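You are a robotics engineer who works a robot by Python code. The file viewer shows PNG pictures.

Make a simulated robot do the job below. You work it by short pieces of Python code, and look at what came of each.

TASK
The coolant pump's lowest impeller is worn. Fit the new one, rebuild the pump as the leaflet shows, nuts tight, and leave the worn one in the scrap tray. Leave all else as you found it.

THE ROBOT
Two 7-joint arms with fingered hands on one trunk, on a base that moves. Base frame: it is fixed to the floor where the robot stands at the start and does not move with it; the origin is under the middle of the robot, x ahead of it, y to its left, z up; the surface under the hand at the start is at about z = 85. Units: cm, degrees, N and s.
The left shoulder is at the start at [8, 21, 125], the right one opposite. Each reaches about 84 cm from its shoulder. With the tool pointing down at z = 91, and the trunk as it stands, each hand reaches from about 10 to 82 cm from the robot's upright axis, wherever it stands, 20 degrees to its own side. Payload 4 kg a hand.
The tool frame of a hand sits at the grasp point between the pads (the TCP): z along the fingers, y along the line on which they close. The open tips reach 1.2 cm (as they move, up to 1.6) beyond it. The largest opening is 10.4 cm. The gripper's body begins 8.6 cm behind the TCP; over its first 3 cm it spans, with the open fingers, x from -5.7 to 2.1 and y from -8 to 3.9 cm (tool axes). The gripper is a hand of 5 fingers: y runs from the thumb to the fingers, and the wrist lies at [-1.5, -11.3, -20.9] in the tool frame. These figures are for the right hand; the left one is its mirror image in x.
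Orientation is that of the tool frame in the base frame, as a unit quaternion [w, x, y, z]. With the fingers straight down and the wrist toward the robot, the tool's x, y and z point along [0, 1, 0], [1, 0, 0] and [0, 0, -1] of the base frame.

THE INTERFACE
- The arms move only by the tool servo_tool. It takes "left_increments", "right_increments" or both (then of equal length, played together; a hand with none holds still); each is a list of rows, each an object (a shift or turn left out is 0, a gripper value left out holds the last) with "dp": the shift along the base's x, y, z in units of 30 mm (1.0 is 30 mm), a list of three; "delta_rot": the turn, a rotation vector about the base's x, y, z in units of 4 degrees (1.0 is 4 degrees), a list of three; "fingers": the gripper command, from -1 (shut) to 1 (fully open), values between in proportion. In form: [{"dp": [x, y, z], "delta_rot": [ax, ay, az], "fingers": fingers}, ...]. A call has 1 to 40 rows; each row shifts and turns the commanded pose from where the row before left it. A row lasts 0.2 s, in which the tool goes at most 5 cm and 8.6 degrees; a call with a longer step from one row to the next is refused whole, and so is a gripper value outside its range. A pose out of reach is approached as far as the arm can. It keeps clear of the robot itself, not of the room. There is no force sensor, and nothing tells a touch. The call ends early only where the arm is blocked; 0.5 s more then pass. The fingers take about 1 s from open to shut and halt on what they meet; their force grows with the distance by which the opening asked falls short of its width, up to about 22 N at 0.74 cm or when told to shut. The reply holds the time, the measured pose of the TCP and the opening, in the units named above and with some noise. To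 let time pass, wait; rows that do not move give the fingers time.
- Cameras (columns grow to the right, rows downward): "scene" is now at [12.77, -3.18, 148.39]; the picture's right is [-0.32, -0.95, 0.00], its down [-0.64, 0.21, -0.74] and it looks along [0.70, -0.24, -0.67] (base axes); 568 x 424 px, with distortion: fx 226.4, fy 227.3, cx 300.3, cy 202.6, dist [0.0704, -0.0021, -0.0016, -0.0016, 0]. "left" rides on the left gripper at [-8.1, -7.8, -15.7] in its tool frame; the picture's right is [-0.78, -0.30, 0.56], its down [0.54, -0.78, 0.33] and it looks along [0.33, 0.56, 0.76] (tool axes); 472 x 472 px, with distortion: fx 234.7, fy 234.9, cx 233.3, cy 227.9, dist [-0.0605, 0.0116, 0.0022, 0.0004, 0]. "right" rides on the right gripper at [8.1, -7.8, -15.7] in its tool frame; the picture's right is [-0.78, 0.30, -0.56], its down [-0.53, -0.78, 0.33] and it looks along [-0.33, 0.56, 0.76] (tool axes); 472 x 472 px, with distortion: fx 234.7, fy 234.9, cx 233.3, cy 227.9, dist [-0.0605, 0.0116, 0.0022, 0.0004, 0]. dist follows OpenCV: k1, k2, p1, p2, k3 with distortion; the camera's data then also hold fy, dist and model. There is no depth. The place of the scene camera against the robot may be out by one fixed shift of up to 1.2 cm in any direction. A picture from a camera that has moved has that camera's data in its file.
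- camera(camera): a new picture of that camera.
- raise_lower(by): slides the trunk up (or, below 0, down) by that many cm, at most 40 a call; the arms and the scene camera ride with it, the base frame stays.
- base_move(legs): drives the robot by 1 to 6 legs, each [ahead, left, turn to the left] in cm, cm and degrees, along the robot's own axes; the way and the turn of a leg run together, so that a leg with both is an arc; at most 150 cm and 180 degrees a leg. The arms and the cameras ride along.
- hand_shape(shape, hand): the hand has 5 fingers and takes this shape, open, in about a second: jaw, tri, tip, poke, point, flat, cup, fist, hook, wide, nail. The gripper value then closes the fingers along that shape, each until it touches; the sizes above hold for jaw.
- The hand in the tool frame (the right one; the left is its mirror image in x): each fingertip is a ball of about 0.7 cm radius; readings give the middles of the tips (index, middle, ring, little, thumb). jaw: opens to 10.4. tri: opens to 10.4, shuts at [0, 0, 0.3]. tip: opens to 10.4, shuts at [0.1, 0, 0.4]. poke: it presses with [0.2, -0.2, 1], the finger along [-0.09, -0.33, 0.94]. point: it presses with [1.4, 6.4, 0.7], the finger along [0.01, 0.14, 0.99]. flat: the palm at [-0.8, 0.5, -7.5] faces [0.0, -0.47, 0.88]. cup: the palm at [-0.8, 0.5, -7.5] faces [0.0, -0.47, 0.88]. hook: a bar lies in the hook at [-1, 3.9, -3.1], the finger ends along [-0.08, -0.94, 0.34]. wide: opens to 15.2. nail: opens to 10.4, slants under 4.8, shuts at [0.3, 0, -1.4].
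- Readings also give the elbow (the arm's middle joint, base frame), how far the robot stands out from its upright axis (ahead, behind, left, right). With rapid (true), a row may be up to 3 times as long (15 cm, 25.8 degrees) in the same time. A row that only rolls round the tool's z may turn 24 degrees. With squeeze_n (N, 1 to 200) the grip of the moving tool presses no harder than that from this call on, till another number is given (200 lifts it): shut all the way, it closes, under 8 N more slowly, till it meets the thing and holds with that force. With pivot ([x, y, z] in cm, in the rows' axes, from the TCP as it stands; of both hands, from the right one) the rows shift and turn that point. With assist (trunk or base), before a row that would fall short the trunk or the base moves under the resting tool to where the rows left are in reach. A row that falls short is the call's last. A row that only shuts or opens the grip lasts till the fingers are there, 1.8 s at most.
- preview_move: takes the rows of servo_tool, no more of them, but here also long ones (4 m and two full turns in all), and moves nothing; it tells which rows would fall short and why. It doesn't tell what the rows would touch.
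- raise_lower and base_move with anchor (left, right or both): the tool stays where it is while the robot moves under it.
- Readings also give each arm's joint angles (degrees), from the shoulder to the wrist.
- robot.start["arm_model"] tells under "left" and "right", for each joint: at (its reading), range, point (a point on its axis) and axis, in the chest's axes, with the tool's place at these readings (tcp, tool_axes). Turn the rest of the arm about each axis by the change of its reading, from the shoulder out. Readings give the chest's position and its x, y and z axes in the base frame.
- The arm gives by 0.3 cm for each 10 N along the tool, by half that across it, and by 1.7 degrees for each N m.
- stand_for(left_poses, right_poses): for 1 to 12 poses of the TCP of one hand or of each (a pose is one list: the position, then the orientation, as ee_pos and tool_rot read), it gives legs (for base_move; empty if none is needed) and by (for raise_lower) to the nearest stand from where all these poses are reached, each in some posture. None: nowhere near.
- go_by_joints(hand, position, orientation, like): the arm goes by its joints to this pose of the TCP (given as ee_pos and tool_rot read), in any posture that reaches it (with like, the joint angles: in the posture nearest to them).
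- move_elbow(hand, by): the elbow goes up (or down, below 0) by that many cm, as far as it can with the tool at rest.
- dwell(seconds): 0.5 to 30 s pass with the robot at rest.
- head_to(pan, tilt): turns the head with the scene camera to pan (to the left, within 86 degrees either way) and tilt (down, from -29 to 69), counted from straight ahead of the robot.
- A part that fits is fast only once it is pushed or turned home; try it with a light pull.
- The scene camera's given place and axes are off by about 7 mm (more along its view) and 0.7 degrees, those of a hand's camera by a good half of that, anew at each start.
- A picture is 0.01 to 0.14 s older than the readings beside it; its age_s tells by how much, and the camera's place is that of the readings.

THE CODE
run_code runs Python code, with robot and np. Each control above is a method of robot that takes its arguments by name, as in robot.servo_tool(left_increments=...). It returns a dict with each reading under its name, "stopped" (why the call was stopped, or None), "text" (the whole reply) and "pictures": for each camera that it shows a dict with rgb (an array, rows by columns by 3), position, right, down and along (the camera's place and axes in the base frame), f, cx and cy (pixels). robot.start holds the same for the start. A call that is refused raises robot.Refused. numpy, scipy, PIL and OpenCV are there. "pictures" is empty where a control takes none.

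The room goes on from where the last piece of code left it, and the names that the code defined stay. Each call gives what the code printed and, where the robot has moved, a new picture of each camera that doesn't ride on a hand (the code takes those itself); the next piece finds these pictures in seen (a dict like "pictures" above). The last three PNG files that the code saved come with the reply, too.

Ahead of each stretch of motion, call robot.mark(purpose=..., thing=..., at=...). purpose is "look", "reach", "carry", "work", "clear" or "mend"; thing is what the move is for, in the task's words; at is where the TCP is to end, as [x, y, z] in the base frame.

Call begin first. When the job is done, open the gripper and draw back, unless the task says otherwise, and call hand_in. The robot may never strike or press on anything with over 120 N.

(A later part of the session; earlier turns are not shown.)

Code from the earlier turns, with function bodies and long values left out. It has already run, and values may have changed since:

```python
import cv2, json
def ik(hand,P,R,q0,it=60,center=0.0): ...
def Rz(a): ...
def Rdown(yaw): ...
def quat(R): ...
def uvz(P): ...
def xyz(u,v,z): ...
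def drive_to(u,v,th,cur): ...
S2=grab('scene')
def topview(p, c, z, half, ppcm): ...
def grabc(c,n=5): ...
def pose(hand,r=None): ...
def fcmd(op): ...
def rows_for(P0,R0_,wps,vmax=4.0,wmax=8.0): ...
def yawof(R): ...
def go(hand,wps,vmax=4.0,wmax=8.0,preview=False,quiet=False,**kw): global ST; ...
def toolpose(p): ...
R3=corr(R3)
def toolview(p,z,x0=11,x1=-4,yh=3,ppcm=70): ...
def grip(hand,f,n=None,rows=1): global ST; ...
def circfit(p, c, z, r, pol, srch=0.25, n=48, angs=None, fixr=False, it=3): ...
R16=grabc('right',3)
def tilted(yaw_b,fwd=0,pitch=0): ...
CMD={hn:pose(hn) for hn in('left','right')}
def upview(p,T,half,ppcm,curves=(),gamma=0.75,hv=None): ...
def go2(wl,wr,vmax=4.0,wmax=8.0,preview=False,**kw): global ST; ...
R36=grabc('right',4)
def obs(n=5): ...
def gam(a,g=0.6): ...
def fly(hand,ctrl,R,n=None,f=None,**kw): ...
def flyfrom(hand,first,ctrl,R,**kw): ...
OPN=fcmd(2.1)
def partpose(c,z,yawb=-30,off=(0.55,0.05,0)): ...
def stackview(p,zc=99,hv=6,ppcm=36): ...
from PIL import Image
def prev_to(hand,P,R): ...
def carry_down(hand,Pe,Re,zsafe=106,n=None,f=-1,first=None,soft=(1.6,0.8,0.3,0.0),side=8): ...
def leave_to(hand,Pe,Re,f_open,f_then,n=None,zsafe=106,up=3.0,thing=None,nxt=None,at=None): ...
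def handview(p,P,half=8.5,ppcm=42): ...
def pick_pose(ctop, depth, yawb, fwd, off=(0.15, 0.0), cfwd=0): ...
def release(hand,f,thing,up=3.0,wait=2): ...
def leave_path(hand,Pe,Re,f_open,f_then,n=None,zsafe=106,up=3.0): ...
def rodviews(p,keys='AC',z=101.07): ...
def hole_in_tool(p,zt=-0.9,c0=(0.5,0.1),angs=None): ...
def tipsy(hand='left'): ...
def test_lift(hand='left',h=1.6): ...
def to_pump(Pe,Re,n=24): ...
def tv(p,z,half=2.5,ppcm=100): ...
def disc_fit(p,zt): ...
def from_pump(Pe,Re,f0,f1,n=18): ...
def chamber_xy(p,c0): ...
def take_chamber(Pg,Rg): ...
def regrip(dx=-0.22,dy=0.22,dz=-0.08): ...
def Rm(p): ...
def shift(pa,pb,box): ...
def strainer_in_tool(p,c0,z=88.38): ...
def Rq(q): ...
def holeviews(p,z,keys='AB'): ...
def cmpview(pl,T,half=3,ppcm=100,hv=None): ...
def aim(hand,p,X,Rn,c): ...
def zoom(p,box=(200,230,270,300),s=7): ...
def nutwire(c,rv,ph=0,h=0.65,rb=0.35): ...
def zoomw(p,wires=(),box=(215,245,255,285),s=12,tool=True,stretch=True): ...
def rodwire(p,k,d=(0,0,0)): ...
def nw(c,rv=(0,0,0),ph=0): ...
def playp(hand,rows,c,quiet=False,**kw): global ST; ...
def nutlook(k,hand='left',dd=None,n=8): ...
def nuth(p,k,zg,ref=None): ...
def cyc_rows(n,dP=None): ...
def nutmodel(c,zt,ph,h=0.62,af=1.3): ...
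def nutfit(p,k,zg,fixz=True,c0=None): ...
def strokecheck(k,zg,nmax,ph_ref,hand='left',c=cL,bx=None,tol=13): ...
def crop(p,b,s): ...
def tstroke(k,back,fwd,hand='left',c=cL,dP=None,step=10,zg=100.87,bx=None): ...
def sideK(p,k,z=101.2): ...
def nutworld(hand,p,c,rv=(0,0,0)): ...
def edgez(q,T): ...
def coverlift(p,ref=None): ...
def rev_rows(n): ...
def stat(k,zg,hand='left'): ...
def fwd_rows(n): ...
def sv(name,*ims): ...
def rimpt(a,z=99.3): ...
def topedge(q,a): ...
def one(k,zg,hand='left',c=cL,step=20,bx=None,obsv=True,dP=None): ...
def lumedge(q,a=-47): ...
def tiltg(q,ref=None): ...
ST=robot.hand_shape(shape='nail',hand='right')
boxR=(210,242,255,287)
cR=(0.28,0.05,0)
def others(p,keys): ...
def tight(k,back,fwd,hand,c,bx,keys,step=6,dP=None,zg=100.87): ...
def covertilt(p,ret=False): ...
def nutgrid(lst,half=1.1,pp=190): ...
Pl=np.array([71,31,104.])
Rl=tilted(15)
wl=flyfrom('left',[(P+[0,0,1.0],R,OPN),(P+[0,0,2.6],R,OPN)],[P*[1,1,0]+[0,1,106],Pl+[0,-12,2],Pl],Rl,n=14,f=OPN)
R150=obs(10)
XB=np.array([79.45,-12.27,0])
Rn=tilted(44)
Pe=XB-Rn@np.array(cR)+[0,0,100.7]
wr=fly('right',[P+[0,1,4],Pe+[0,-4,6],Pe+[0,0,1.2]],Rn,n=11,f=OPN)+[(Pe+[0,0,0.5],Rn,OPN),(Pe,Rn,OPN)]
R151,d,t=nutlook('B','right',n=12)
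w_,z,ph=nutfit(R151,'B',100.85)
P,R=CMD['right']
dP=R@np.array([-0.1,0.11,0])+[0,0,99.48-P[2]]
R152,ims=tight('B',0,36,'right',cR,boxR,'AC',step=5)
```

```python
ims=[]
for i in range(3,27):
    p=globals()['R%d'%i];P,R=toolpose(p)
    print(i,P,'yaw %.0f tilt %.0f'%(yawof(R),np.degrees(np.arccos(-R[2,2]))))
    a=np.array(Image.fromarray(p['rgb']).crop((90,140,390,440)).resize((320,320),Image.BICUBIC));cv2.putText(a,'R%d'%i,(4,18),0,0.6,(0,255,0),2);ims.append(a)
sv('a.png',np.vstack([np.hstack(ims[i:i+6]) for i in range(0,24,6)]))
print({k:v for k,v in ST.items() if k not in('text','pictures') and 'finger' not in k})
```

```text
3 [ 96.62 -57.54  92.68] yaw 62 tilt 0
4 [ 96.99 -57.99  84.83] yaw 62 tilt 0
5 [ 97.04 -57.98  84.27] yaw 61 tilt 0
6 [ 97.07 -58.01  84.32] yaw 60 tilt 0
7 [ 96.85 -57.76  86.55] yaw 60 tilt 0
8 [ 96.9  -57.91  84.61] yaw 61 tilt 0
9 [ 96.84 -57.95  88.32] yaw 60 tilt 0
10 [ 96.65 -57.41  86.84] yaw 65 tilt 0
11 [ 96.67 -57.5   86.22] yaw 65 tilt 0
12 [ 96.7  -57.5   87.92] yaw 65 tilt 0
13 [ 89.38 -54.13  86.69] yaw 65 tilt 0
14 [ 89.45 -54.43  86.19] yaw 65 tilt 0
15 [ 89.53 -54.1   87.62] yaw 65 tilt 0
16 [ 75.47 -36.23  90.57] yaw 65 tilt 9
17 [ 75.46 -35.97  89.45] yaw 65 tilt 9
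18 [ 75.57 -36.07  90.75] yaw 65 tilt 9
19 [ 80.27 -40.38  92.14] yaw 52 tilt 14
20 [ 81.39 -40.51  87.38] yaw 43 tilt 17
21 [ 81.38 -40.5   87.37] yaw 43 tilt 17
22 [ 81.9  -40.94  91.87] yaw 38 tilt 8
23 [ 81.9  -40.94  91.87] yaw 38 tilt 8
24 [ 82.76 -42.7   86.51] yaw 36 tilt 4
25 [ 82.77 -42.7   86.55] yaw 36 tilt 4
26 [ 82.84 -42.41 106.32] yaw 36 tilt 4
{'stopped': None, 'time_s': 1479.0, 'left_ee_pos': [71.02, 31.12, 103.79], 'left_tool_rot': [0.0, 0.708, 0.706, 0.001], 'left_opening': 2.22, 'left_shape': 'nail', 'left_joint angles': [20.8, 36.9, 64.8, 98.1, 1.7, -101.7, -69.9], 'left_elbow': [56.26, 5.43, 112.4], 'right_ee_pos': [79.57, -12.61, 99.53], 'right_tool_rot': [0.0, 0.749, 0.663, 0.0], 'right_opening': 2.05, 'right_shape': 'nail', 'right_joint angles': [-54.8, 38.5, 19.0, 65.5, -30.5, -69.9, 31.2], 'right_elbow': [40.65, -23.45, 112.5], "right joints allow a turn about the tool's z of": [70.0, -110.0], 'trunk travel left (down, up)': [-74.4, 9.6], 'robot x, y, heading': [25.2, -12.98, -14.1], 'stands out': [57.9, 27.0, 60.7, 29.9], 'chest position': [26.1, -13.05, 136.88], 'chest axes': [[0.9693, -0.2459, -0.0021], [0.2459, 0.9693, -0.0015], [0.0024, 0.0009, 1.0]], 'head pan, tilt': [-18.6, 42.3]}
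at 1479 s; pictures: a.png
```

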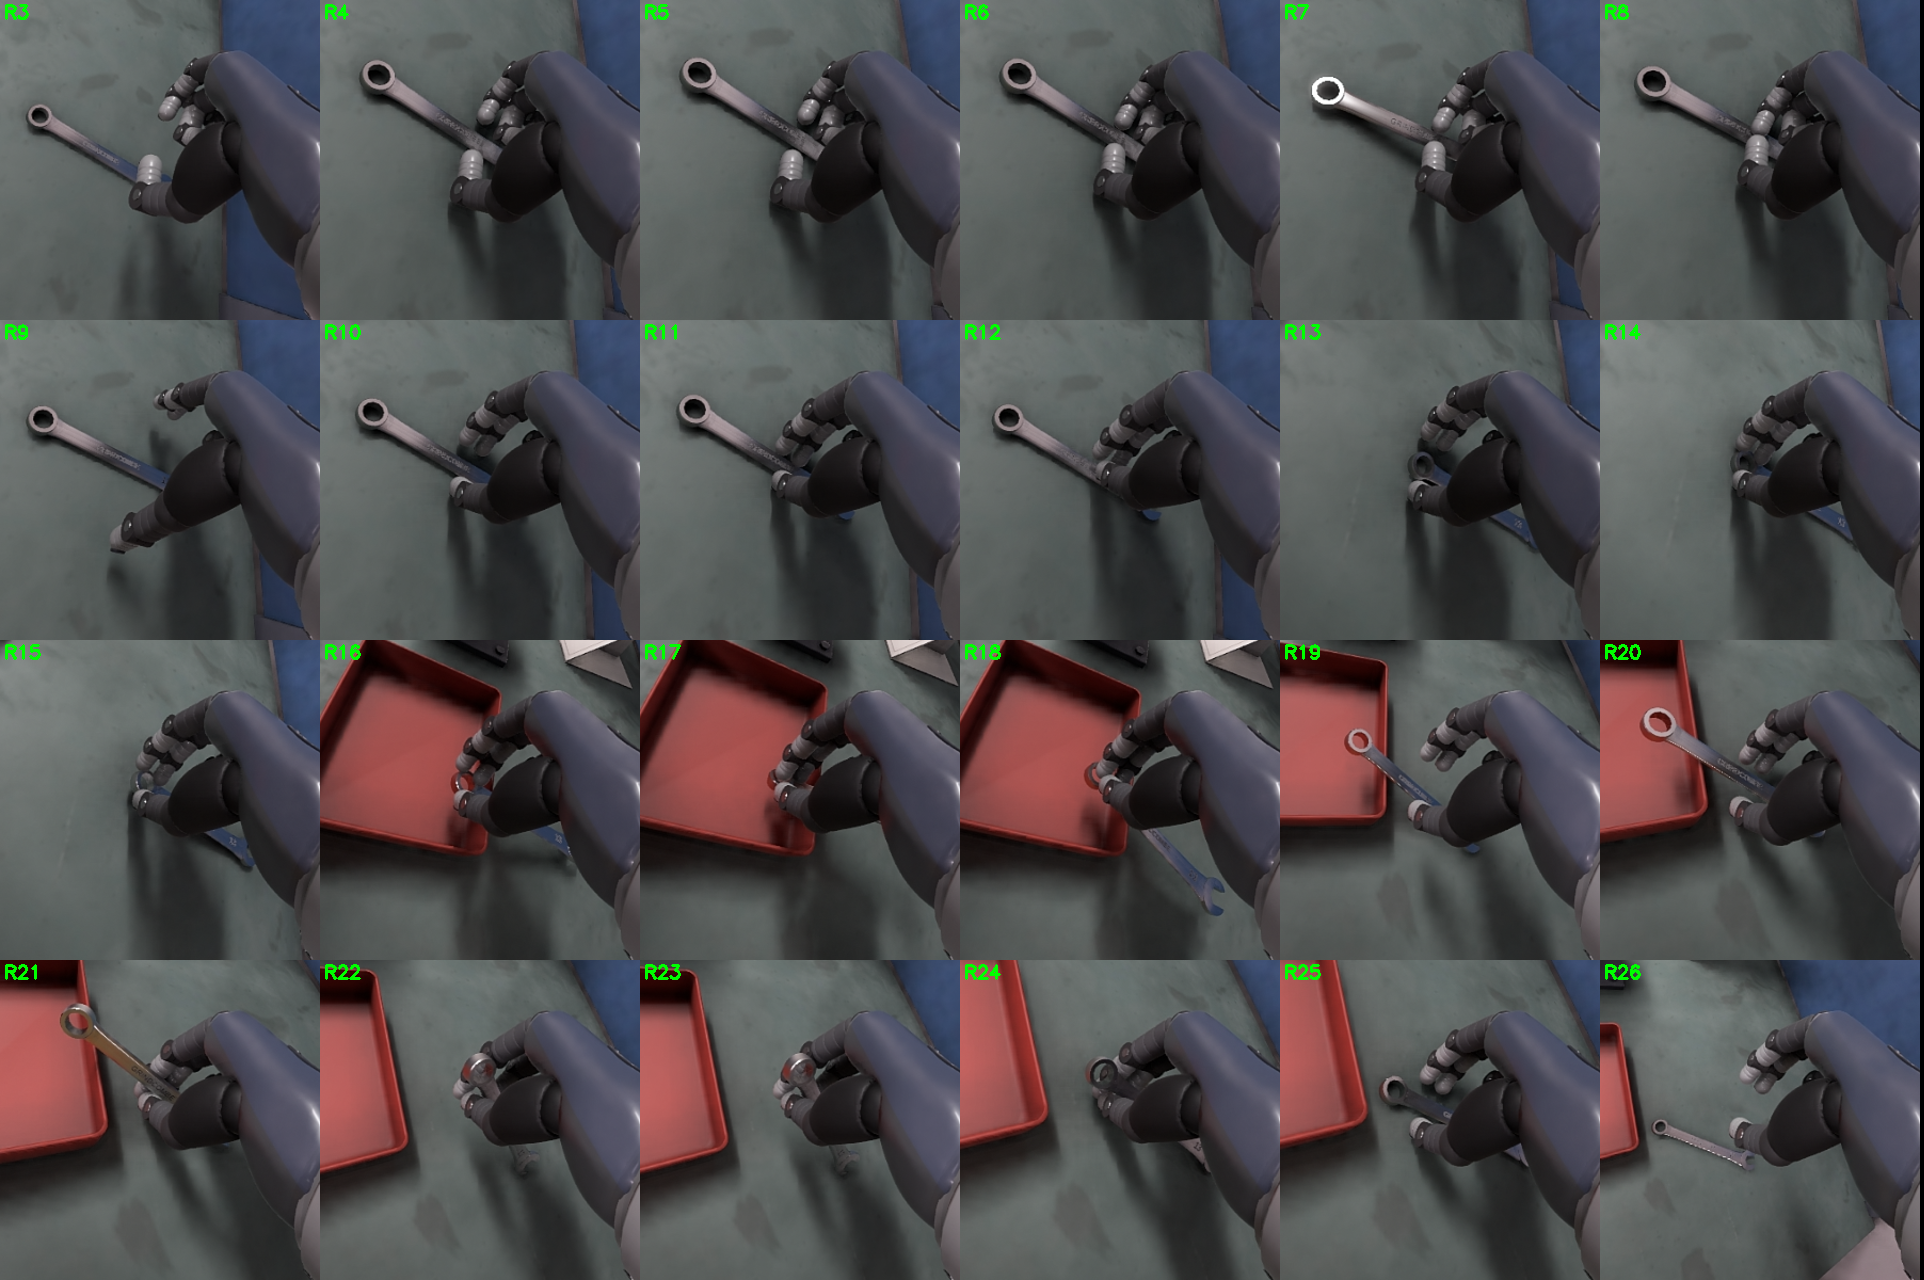

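```python
Ps=np.array([80.97,-40.6,84.4]);Pt=np.array([89.7,-53.9,84.8]);Rs=Rdown(42);Rt=Rdown(62)
print(robot.stand_for(right_poses=[list(map(float,Ps))+quat(Rs),list(map(float,Pt))+quat(Rt)])['text'])
def ik_at(hand,P,R,u,v,th,cz,q0):
    Rc=Rz(-15+th);c=xyz(u,v,cz)+Rc@np.array([0.9,0,0])
    q,e,pts=ik(hand,Rc.T@(P-c),Rc.T@R,q0,200,0.03);return np.round(q).astype(int).tolist(),round(e,2),uvz(c+Rc@pts[3]).round(0).tolist()
q0=ST['right_joint angles']
for (u,v,th,cz) in ((-49,-30,15,120),(-49,-33,20,120),(-49,-33,20,115),(-49,-30,25,120),(-49,-30,30,122),(-49,-25,30,120),(-49,-35,30,125)):
    print((u,v,th,cz),ik_at('right',Ps,Rs,u,v,th,cz,q0),ik_at('right',Pt,Rt,u,v,th,cz,q0))
R=R151;print(uvz([25.2,-12.98,0]))
```

```text
legs: [[0.0, -22.5, 0.0], [0.0, 0.0, 60.0]]
by: -30.0
(-49, -30, 15, 120) ([-9, 35, 28, 76, 15, -88, -57], np.float64(0.0), [-21.0, -41.0, 95.0]) ([21, 74, 21, 4, 18, -77, -93], np.float64(0.11), [-7.0, -50.0, 110.0])
(-49, -33, 20, 120) ([-9, 34, 30, 79, 14, -88, -55], np.float64(0.0), [-21.0, -41.0, 94.0]) ([21, 66, 24, 20, 15, -84, -90], np.float64(0.0), [-7.0, -49.0, 106.0])
(-49, -33, 20, 115) ([-8, 38, 29, 83, 13, -95, -52], np.float64(0.0), [-19.0, -41.0, 90.0]) ([20, 68, 23, 28, 15, -91, -86], np.float64(0.0), [-7.0, -49.0, 102.0])
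(-49, -30, 25, 120) ([-2, 31, 34, 84, 16, -92, -60], np.float64(0.0), [-20.0, -38.0, 94.0]) ([29, 64, 27, 26, 13, -89, -93], np.float64(0.0), [-6.0, -46.0, 105.0])
(-49, -30, 30, 122) ([1, 28, 40, 85, 16, -92, -64], np.float64(0.0), [-21.0, -36.0, 95.0]) ([34, 61, 30, 29, 11, -90, -96], np.float64(0.0), [-6.0, -45.0, 106.0])
(-49, -25, 30, 120) ([9, 30, 39, 87, 17, -99, -68], np.float64(0.0), [-19.0, -33.0, 93.0]) ([40, 65, 29, 25, 10, -93, -99], np.float64(0.0), [-5.0, -43.0, 106.0])
(-49, -35, 30, 125) ([-5, 26, 38, 81, 16, -82, -59], np.float64(0.0), [-22.0, -41.0, 97.0]) ([29, 58, 30, 27, 12, -84, -94], np.float64(0.0), [-7.0, -47.0, 108.0])
[-49.28 -20.59   0.  ]
at 1479 s; pictures: scene
```

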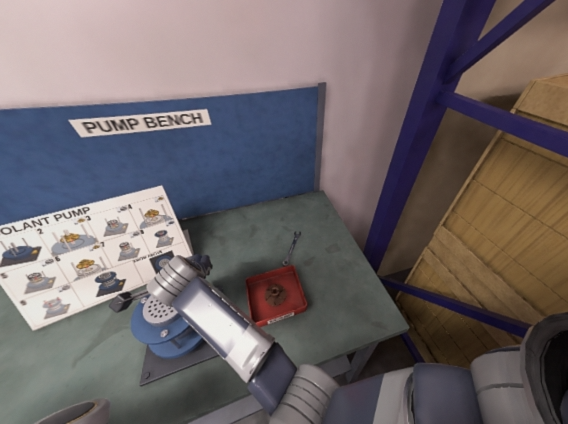

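```python
leg=drive_to(-49,-35,30,ST);print(leg)
x,y,hh=ST['robot x, y, heading'];Tn=xyz(-49,-35,0)
rel=Rz(-15)@(np.array([80.97,-40.6,0])-Tn)   # new heading is +15 in the world
Ph=np.array([x,y,0])+Rz(hh)@rel+[0,0,104.0];Rh=Rdown(42-(15-hh));print(Ph,uvz(Ph),yawof(Rh))
f32=fcmd(3.3)
P,R=CMD['right']
w=flyfrom('right',[(P+[0,0,1.0],R,OPN),(P+[0,0,2.6],R,OPN)],[P*[1,1,0]+[0,-4,106],Ph+[2,10,2],Ph],Rh,n=14,f=f32)
print([x_[0].round(1).tolist() for x_ in w])
rows,_,_=rows_for(*CMD['right'],w);txt=robot.preview_move(right_increments=rows)['text'].split('\n')[0];print(len(rows),txt)
if txt.startswith('every'):
    robot.mark(purpose='clear',thing='third nut',at=[float(P[0]),float(P[1]),102.1])
    go('right',w[:2],quiet=True)
    R153=grabc('right',12);print(others(R153,'ABC'))
    robot.mark(purpose='reach',thing='spanner',at=[81.0,-40.6,84.4])
    go('right',w[2:]);print(uvz(ST['right_elbow']))
    R154=grabc('right',6);sv('a.png',R153['rgb'],R154['rgb'])
```

```text
[-3.6074915017673463, -14.118934553117091, 29.1]
[ 70.33 -53.69 104.  ] [  4.84 -48.23 104.  ] 12.899999999999999
[[79.5, -12.6, 100.5], [79.5, -12.6, 102.1], [79.5, -13.1, 102.5], [79.3, -14.2, 103.0], [79.0, -16.0, 103.6], [78.5, -18.6, 104.2], [77.7, -22.1, 104.7], [76.8, -26.3, 105.0], [75.7, -30.9, 105.3], [74.5, -35.7, 105.3], [73.4, -40.3, 105.2], [72.4, -44.4, 105.0], [71.6, -47.9, 104.8], [71.0, -50.6, 104.5], [70.6, -52.5, 104.2], [70.3, -53.7, 104.0]]
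21 every row is in reach
{'A': 48.1, 'B': 57.5, 'C': 38.0}
right t 1484.8 P [ 70.34 -53.73 104.03] err [ 0.01 -0.04  0.03] yaw 12.9 rerr [0.16 0.02 0.01] open 3.2 q [-4.8, 33.0, 37.3, 88.9, 11.9, -95.5, -55.1]  
[-25.61 -38.74 110.86]
at 1485 s; pictures: scene, a.png
```

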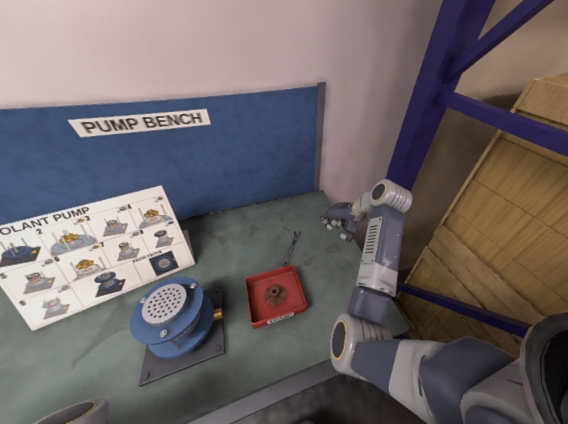

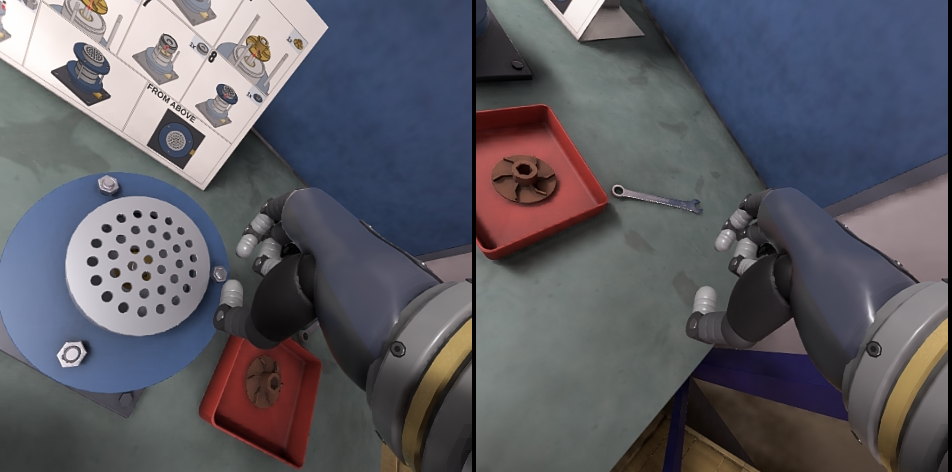

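```python
ST=robot.base_move(legs=[leg]);print(ST['stopped'],ST['robot x, y, heading'],uvz(list(ST['robot x, y, heading'][:2])+[0]))
if not ST['stopped']:
    ST=robot.raise_lower(by=-12);print(ST['stopped'])
CMD['right']=pose('right');CMD['left']=pose('left')
print(CMD['right'][0],yawof(CMD['right'][1]),uvz(CMD['left'][0]),uvz(ST['right_elbow']),uvz(ST['left_elbow']))
R155=grabc('right',8)
a=gam(topview(R155,[85,-46],85.6,13,36),0.8)
sv('b.png',R155['rgb'],a)
print(circfit(R155,[80.97,-40.6],85.85,1.0,0,srch=0.5))
```

```text
None [22.11, -26.97, 14.7] [-48.64 -34.9    0.  ]
None
[ 80.95 -41.    92.11] 41.84230070035117 [-46.72  28.33  91.93] [-19.46 -39.61  98.72] [-39.31  -0.1  100.42]
(array([ 81.01, -40.47,  85.85]), np.float64(0.7219229403592264), np.float64(0.0014919316812097572), 48)
at 1489 s; pictures: scene, b.png
```

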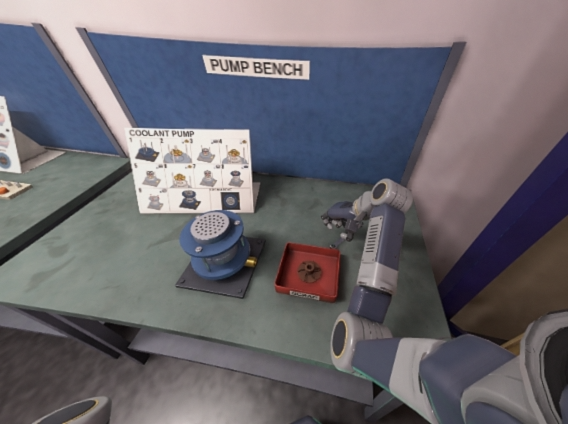

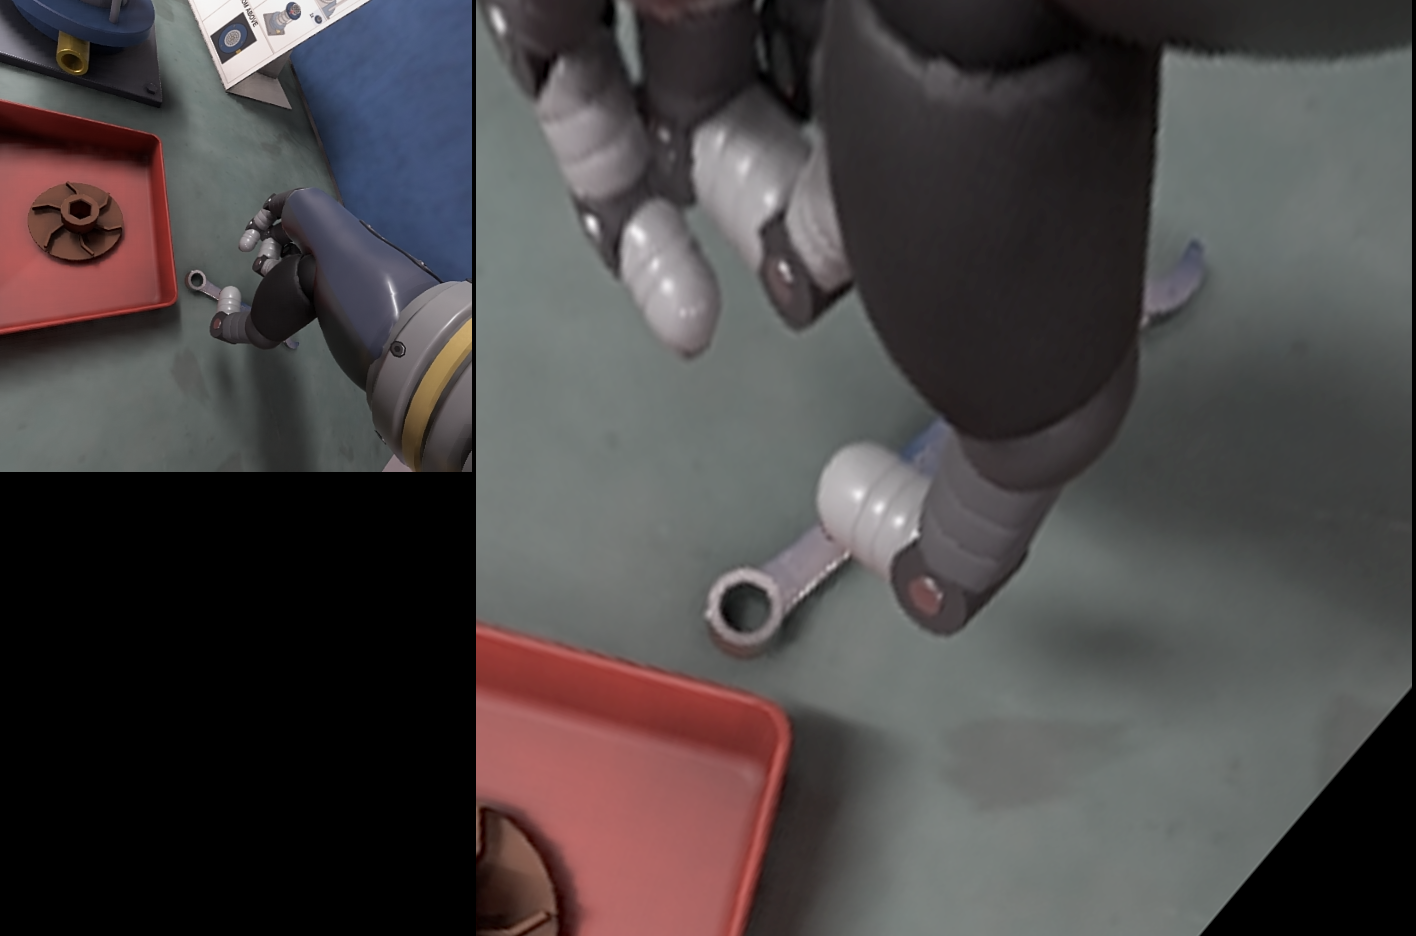

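```python
Rn=Rdown(45);Pn=aim('right',R155,[81.03,-40.5,0],Rn,(0.28,0.0,0));print(Pn)
f33=fcmd(3.2)
go('right',[(Pn+[0,0,z],Rn,f33) for z in (90.3,88.5,87.0,86.0,85.4)])
R156=grabc('right',8);P,R=toolpose(R156);c=circfit(R156,[81.0,-40.5],85.9,0.72,1,srch=0.3);print(P,c,R.T@(c[0]-P),ST['right_fingertips'])
sv('c.png',R156['rgb'],tv(R156,P[2]-85.9))
```

```text
[ 81.28 -40.77   0.  ]
right t 1490.6 P [ 81.12 -40.66  85.16] err [-0.16  0.11 -0.24] yaw 45.1 rerr [0.   0.   0.08] open 3.2 q [-4.4, 28.2, 37.8, 80.5, 15.7, -85.5, -61.8]  
[ 81.27 -40.63  85.26] (array([ 81.03, -40.4 ,  85.9 ]), np.float64(0.7373796400970996), np.float64(0.014490336035762219), 48) [ 0.34 -0.01 -0.64] [[0.23, 2.34, -1.34], [-0.96, -0.37, -4.65], [-2.47, -0.69, -5.56], [-3.55, -0.79, -6.16], [0.22, -2.44, -1.61]]
at 1491 s; pictures: scene, c.png
```

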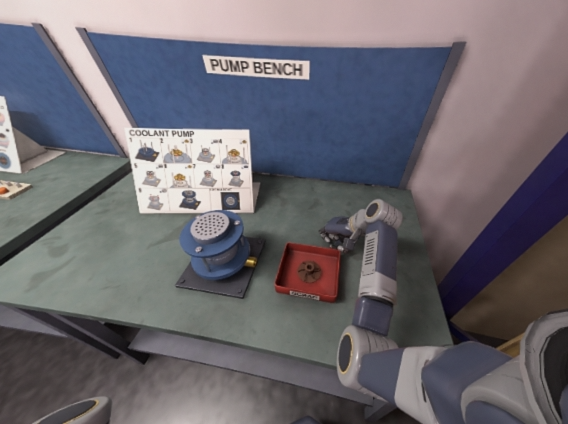

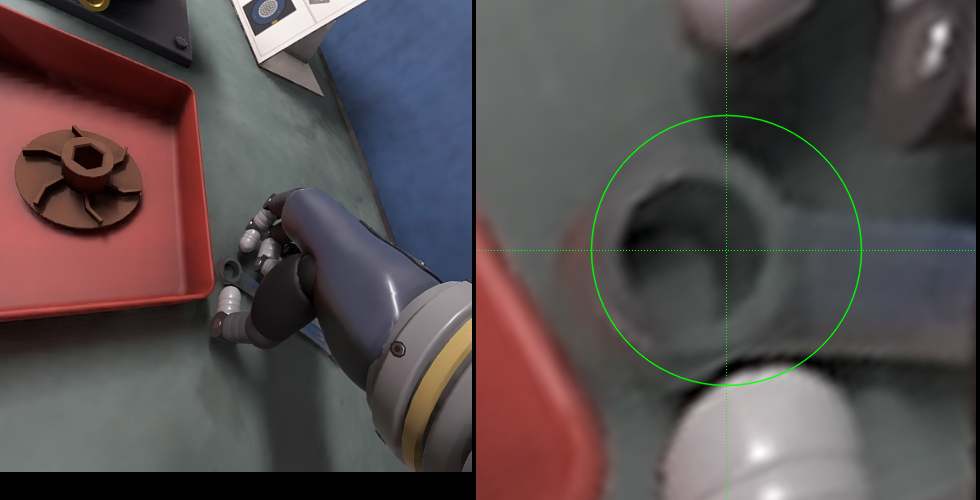

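```python
Pn=Pn+Rn@np.array([0.05,0.0,0])
go('right',[(Pn+[0,0,84.9],Rn,f33),(Pn+[0,0,84.55],Rn,f33)])
grip('right',-1,10)
robot.mark(purpose='carry',thing='spanner, back to its place',at=[90.0,-54.0,84.6])
d_=np.array([89.7,-53.9,0])-[81.03,-40.45,0]
go('right',[(Pn+[0,0,84.9],Rn,-1),(Pn+d_*0.05+[0,0,84.95],Rdown(45.5),-1),(Pn+d_*0.13+[0,0,84.95],Rdown(46.5),-1),(Pn+d_*0.2+[0,0,84.95],Rdown(48),-1)])
R157=grabc('right',8);P,R=toolpose(R157);print(P,ST['right_fingertips'])
sv('a.png',R157['rgb'],tv(R157,-1.5),toolview(R157,-0.8,x0=4,x1=-16,yh=5,ppcm=45))
```

```text
right t 1491.3 P [ 81.13 -40.77  84.5 ] err [-0.12 -0.04 -0.05] yaw 45.1 rerr [0.   0.   0.08] open 3.2 q [-4.5, 27.6, 37.8, 79.7, 16.1, -84.2, -62.2]  
right t 1493.0 P [ 81.14 -40.81  84.55] err [-0.11 -0.08  0.  ] yaw 45.1 rerr [0.   0.   0.08] open 1.23 q [-4.5, 27.6, 37.8, 79.8, 16.1, -84.3, -62.2]  
[0.41, 1.27, -1.32] [0.22, -1.6, -1.57]
right t 1494.2 P [ 82.79 -43.45  84.82] err [-0.19 -0.03 -0.13] yaw 48.1 rerr [0.08 0.21 0.06] open 1.22 q [2.1, 32.8, 37.0, 73.4, 15.5, -87.1, -68.9]  
[ 82.86 -43.41  84.86] [[0.31, 1.22, -1.28], [-0.84, -0.17, -5.89], [-2.48, -0.56, -6.5], [-3.65, -0.63, -7.02], [0.22, -1.6, -1.57]]
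at 1494 s; pictures: scene, a.png
```

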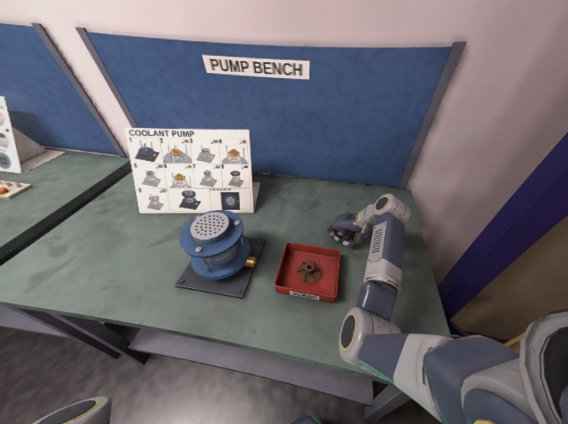

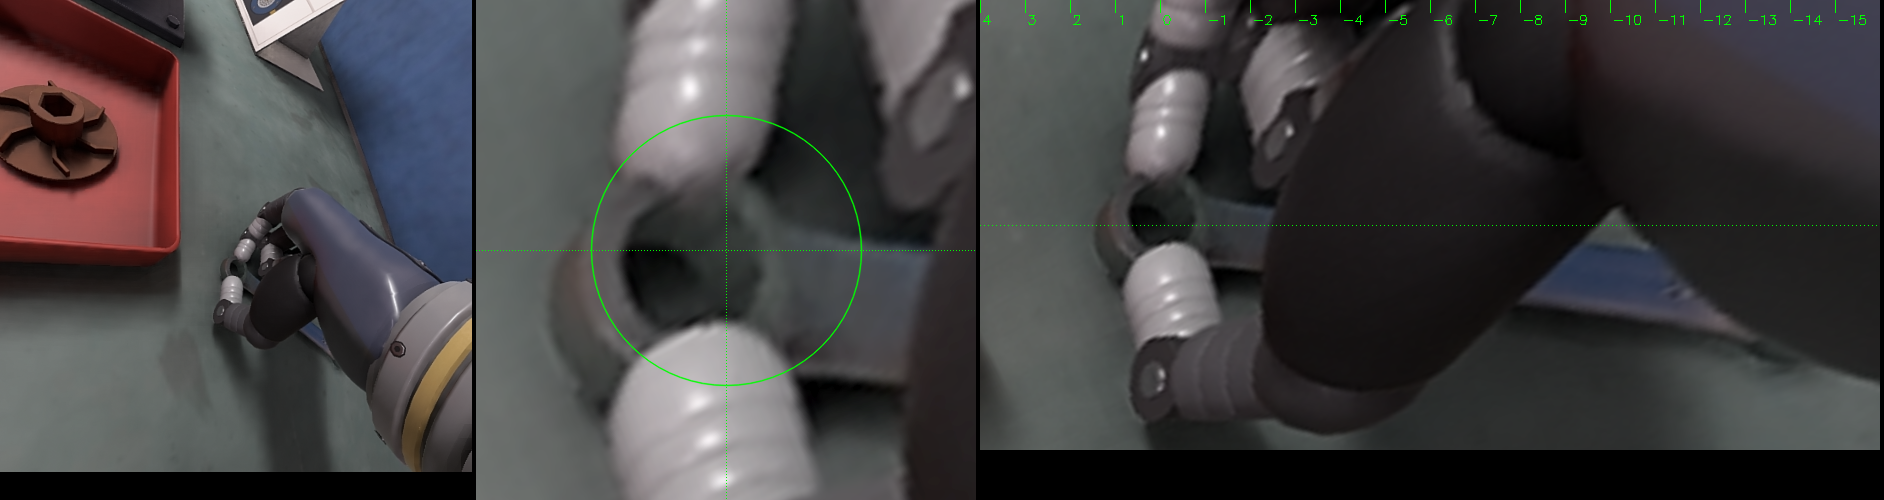

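```python
Re=Rdown(68);Pe=np.array([89.7,-53.9,84.9])-Re@np.array([0.3,-0.1,0])+[0.1,0,0]
w=fly('right',[Pe],Re,n=10,f=-1)
rows,_,_=rows_for(*CMD['right'],w);txt=robot.preview_move(right_increments=rows)['text'].split('\n')[0];print(len(rows),txt)
if txt.startswith('every'):
    go('right',w)
    R158=grabc('right',8);P,R=toolpose(R158);print(P,ST['right_fingertips'])
    sv('b.png',R158['rgb'],tv(R158,-1.5),toolview(R158,-0.8,x0=4,x1=-16,yh=5,ppcm=45))
```

```text
10 every row is in reach
right t 1496.8 P [ 89.92 -53.96  84.88] err [-0.2  -0.04 -0.02] yaw 68.0 rerr [ 0.04  0.22 -0.01] open 1.18 q [31.1, 62.9, 28.8, 18.5, 11.4, -83.6, -99.1]  
[ 89.99 -53.97  84.69] [[0.31, 1.22, -1.28], [-0.84, -0.17, -5.89], [-2.48, -0.56, -6.5], [-3.65, -0.63, -7.02], [0.3, -1.63, -1.41]]
at 1497 s; pictures: scene, b.png
```

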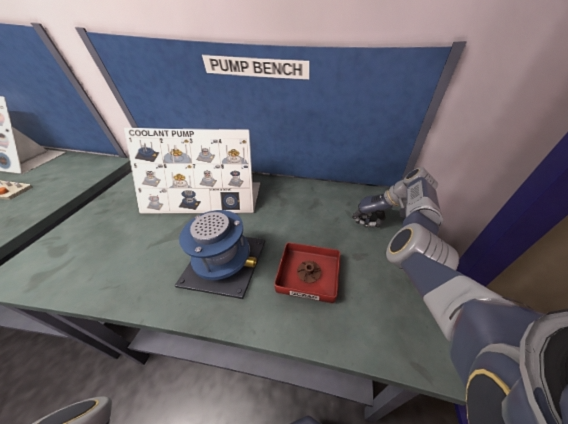

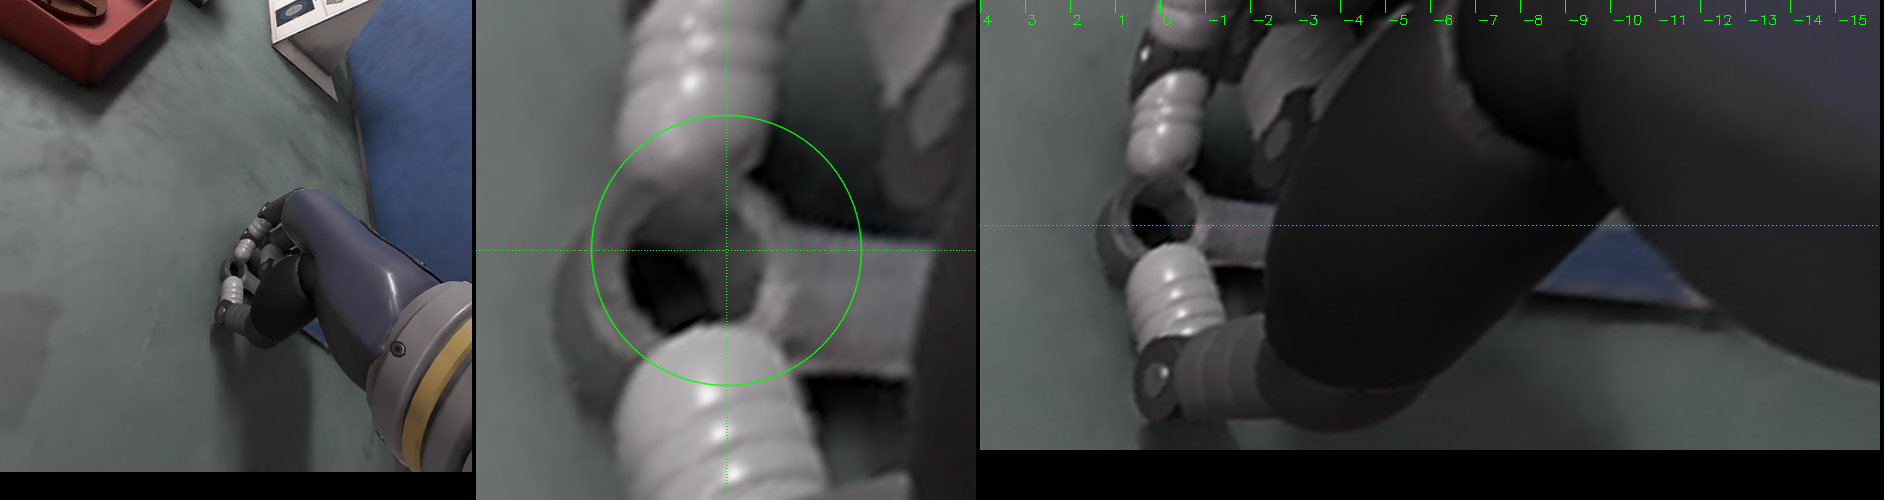

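```python
P,R=CMD['right']
go('right',[(P+[0,0,-0.3],R,-1)],quiet=True)
release('right',fcmd(3.6),'spanner',up=8)
P,R=CMD['right'];f36=fcmd(3.6)
Pe=np.array([72,-57,103.]);Re=Rdown(35)
wr=flyfrom('right',[(P+[0,0,1.0],R,f36),(P+[0,0,2.8],R,f36)],[P+[-2,0,10],Pe+[4,0,0],Pe],Re,n=9,f=1.0)
Pl,Rl=CMD['left'];wl=[(Pl,Rl,OPN)]*2+[(Pl,Rl,1.0)]*9
robot.mark(purpose='clear',thing='spanner',at=[72,-57,103])
rows,_,_=rows_for(*CMD['right'],wr);txt=robot.preview_move(right_increments=rows)['text'].split('\n')[0];print(len(rows),txt)
if txt.startswith('every'):
    go2(wl,wr)
    R159=grabc('right',8);Sx=grabc('scene',6)
    sv('c.png',R159['rgb'],gam(topview(R159,[95,-57],85.6,12,36),0.8),gam(topview(R3,[95,-57],85.6,12,36),0.8))
```

```text
released [[0.18, 2.51, -1.39], [-0.96, -0.41, -4.77], [0.25, -2.61, -1.53]]
13 every row is in reach
left t 1503.2 P [40.35 33.61 91.86] err [ 0.01  0.   -0.07] yaw 28.7 rerr [ 0.06  0.1  -0.26] open 10.33 q [20.9, 37.1, 64.7, 98.1, 1.6, -101.8, -69.9]  
right t 1503.2 P [ 71.93 -57.   103.01] err [-0.07  0.    0.01] yaw 35.1 rerr [-0.1   0.05  0.08] open 10.0 q [57.6, 37.5, -10.2, 103.1, 45.9, -115.5, -39.5]
at 1503 s; pictures: scene, c.png
```

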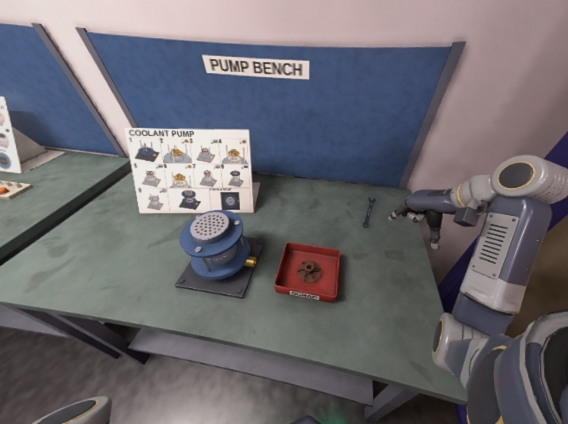

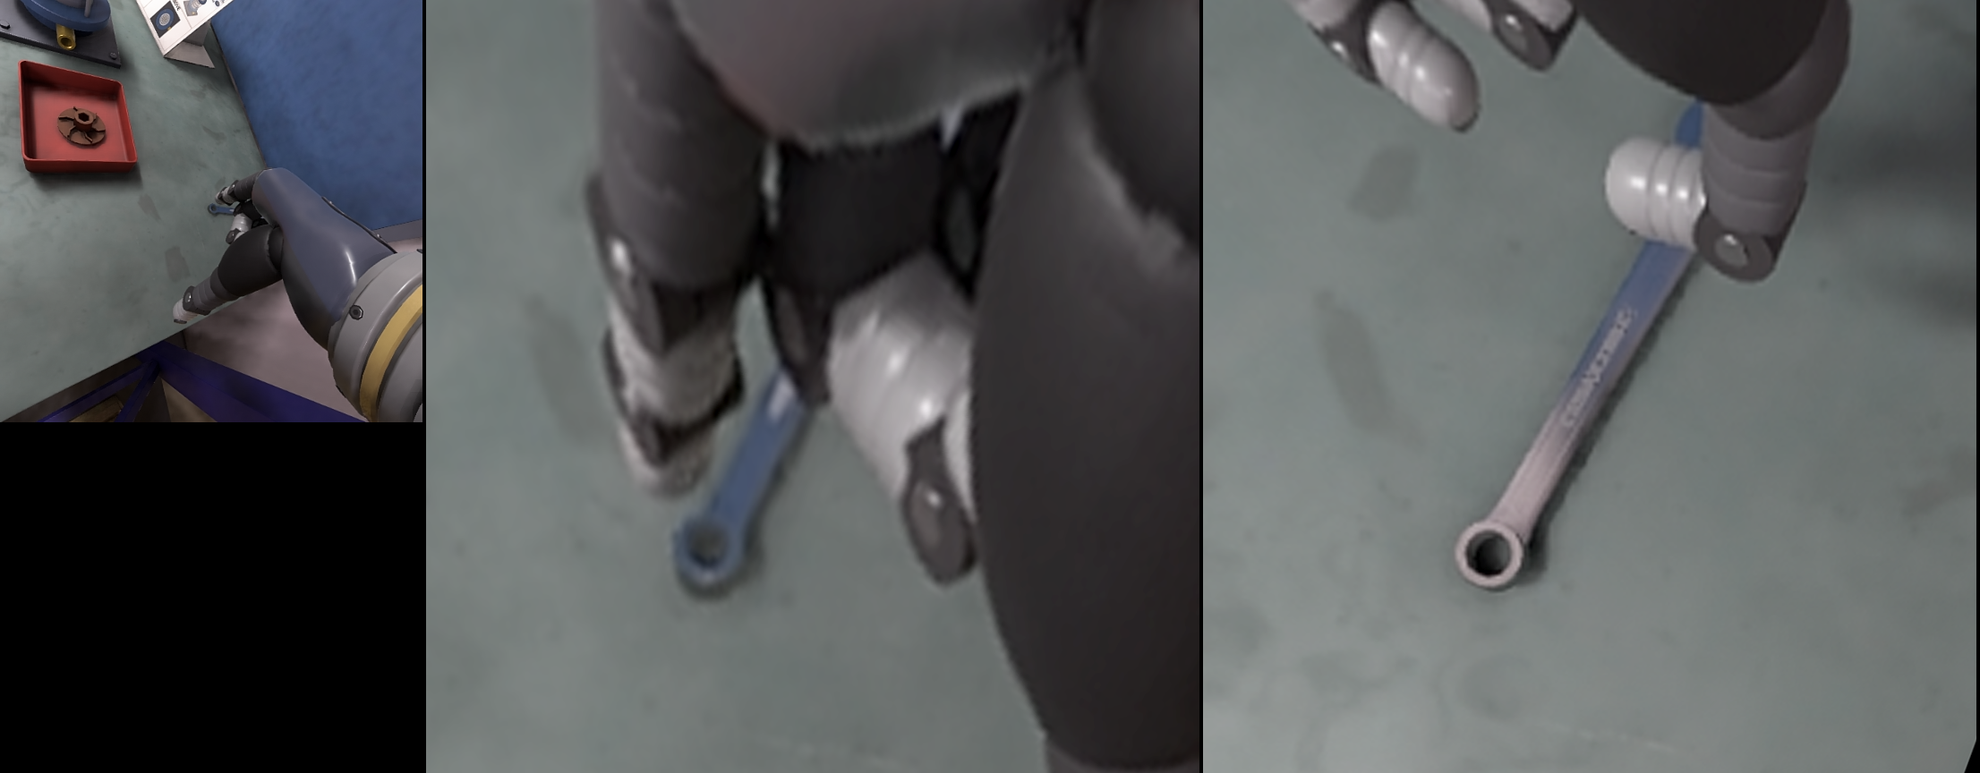

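```python
print('right elbow',uvz(ST['right_elbow']),'left elbow',uvz(ST['left_elbow']),'left hand',uvz(ST['left_ee_pos']))
Sx=grabc('scene',12)
sv('a.png',crop(Sx,(110,110,400,320),5))
def bench(p): return gam(topview(p,[82,-18],85.3,42,11),0.9)
sv('b.png',bench(S2),bench(Sx))
sv('c.png',gam(topview(R159,[71,-32],88.6,14,28),0.8),gam(topview(R16,[71,-32],88.6,14,28),0.8))
```

```text
right elbow [-16.78 -57.38 100.04] left elbow [-39.31  -0.1  100.42] left hand [-46.71  28.34  91.86]
at 1503 s; pictures: a.png, b.png, c.png
```

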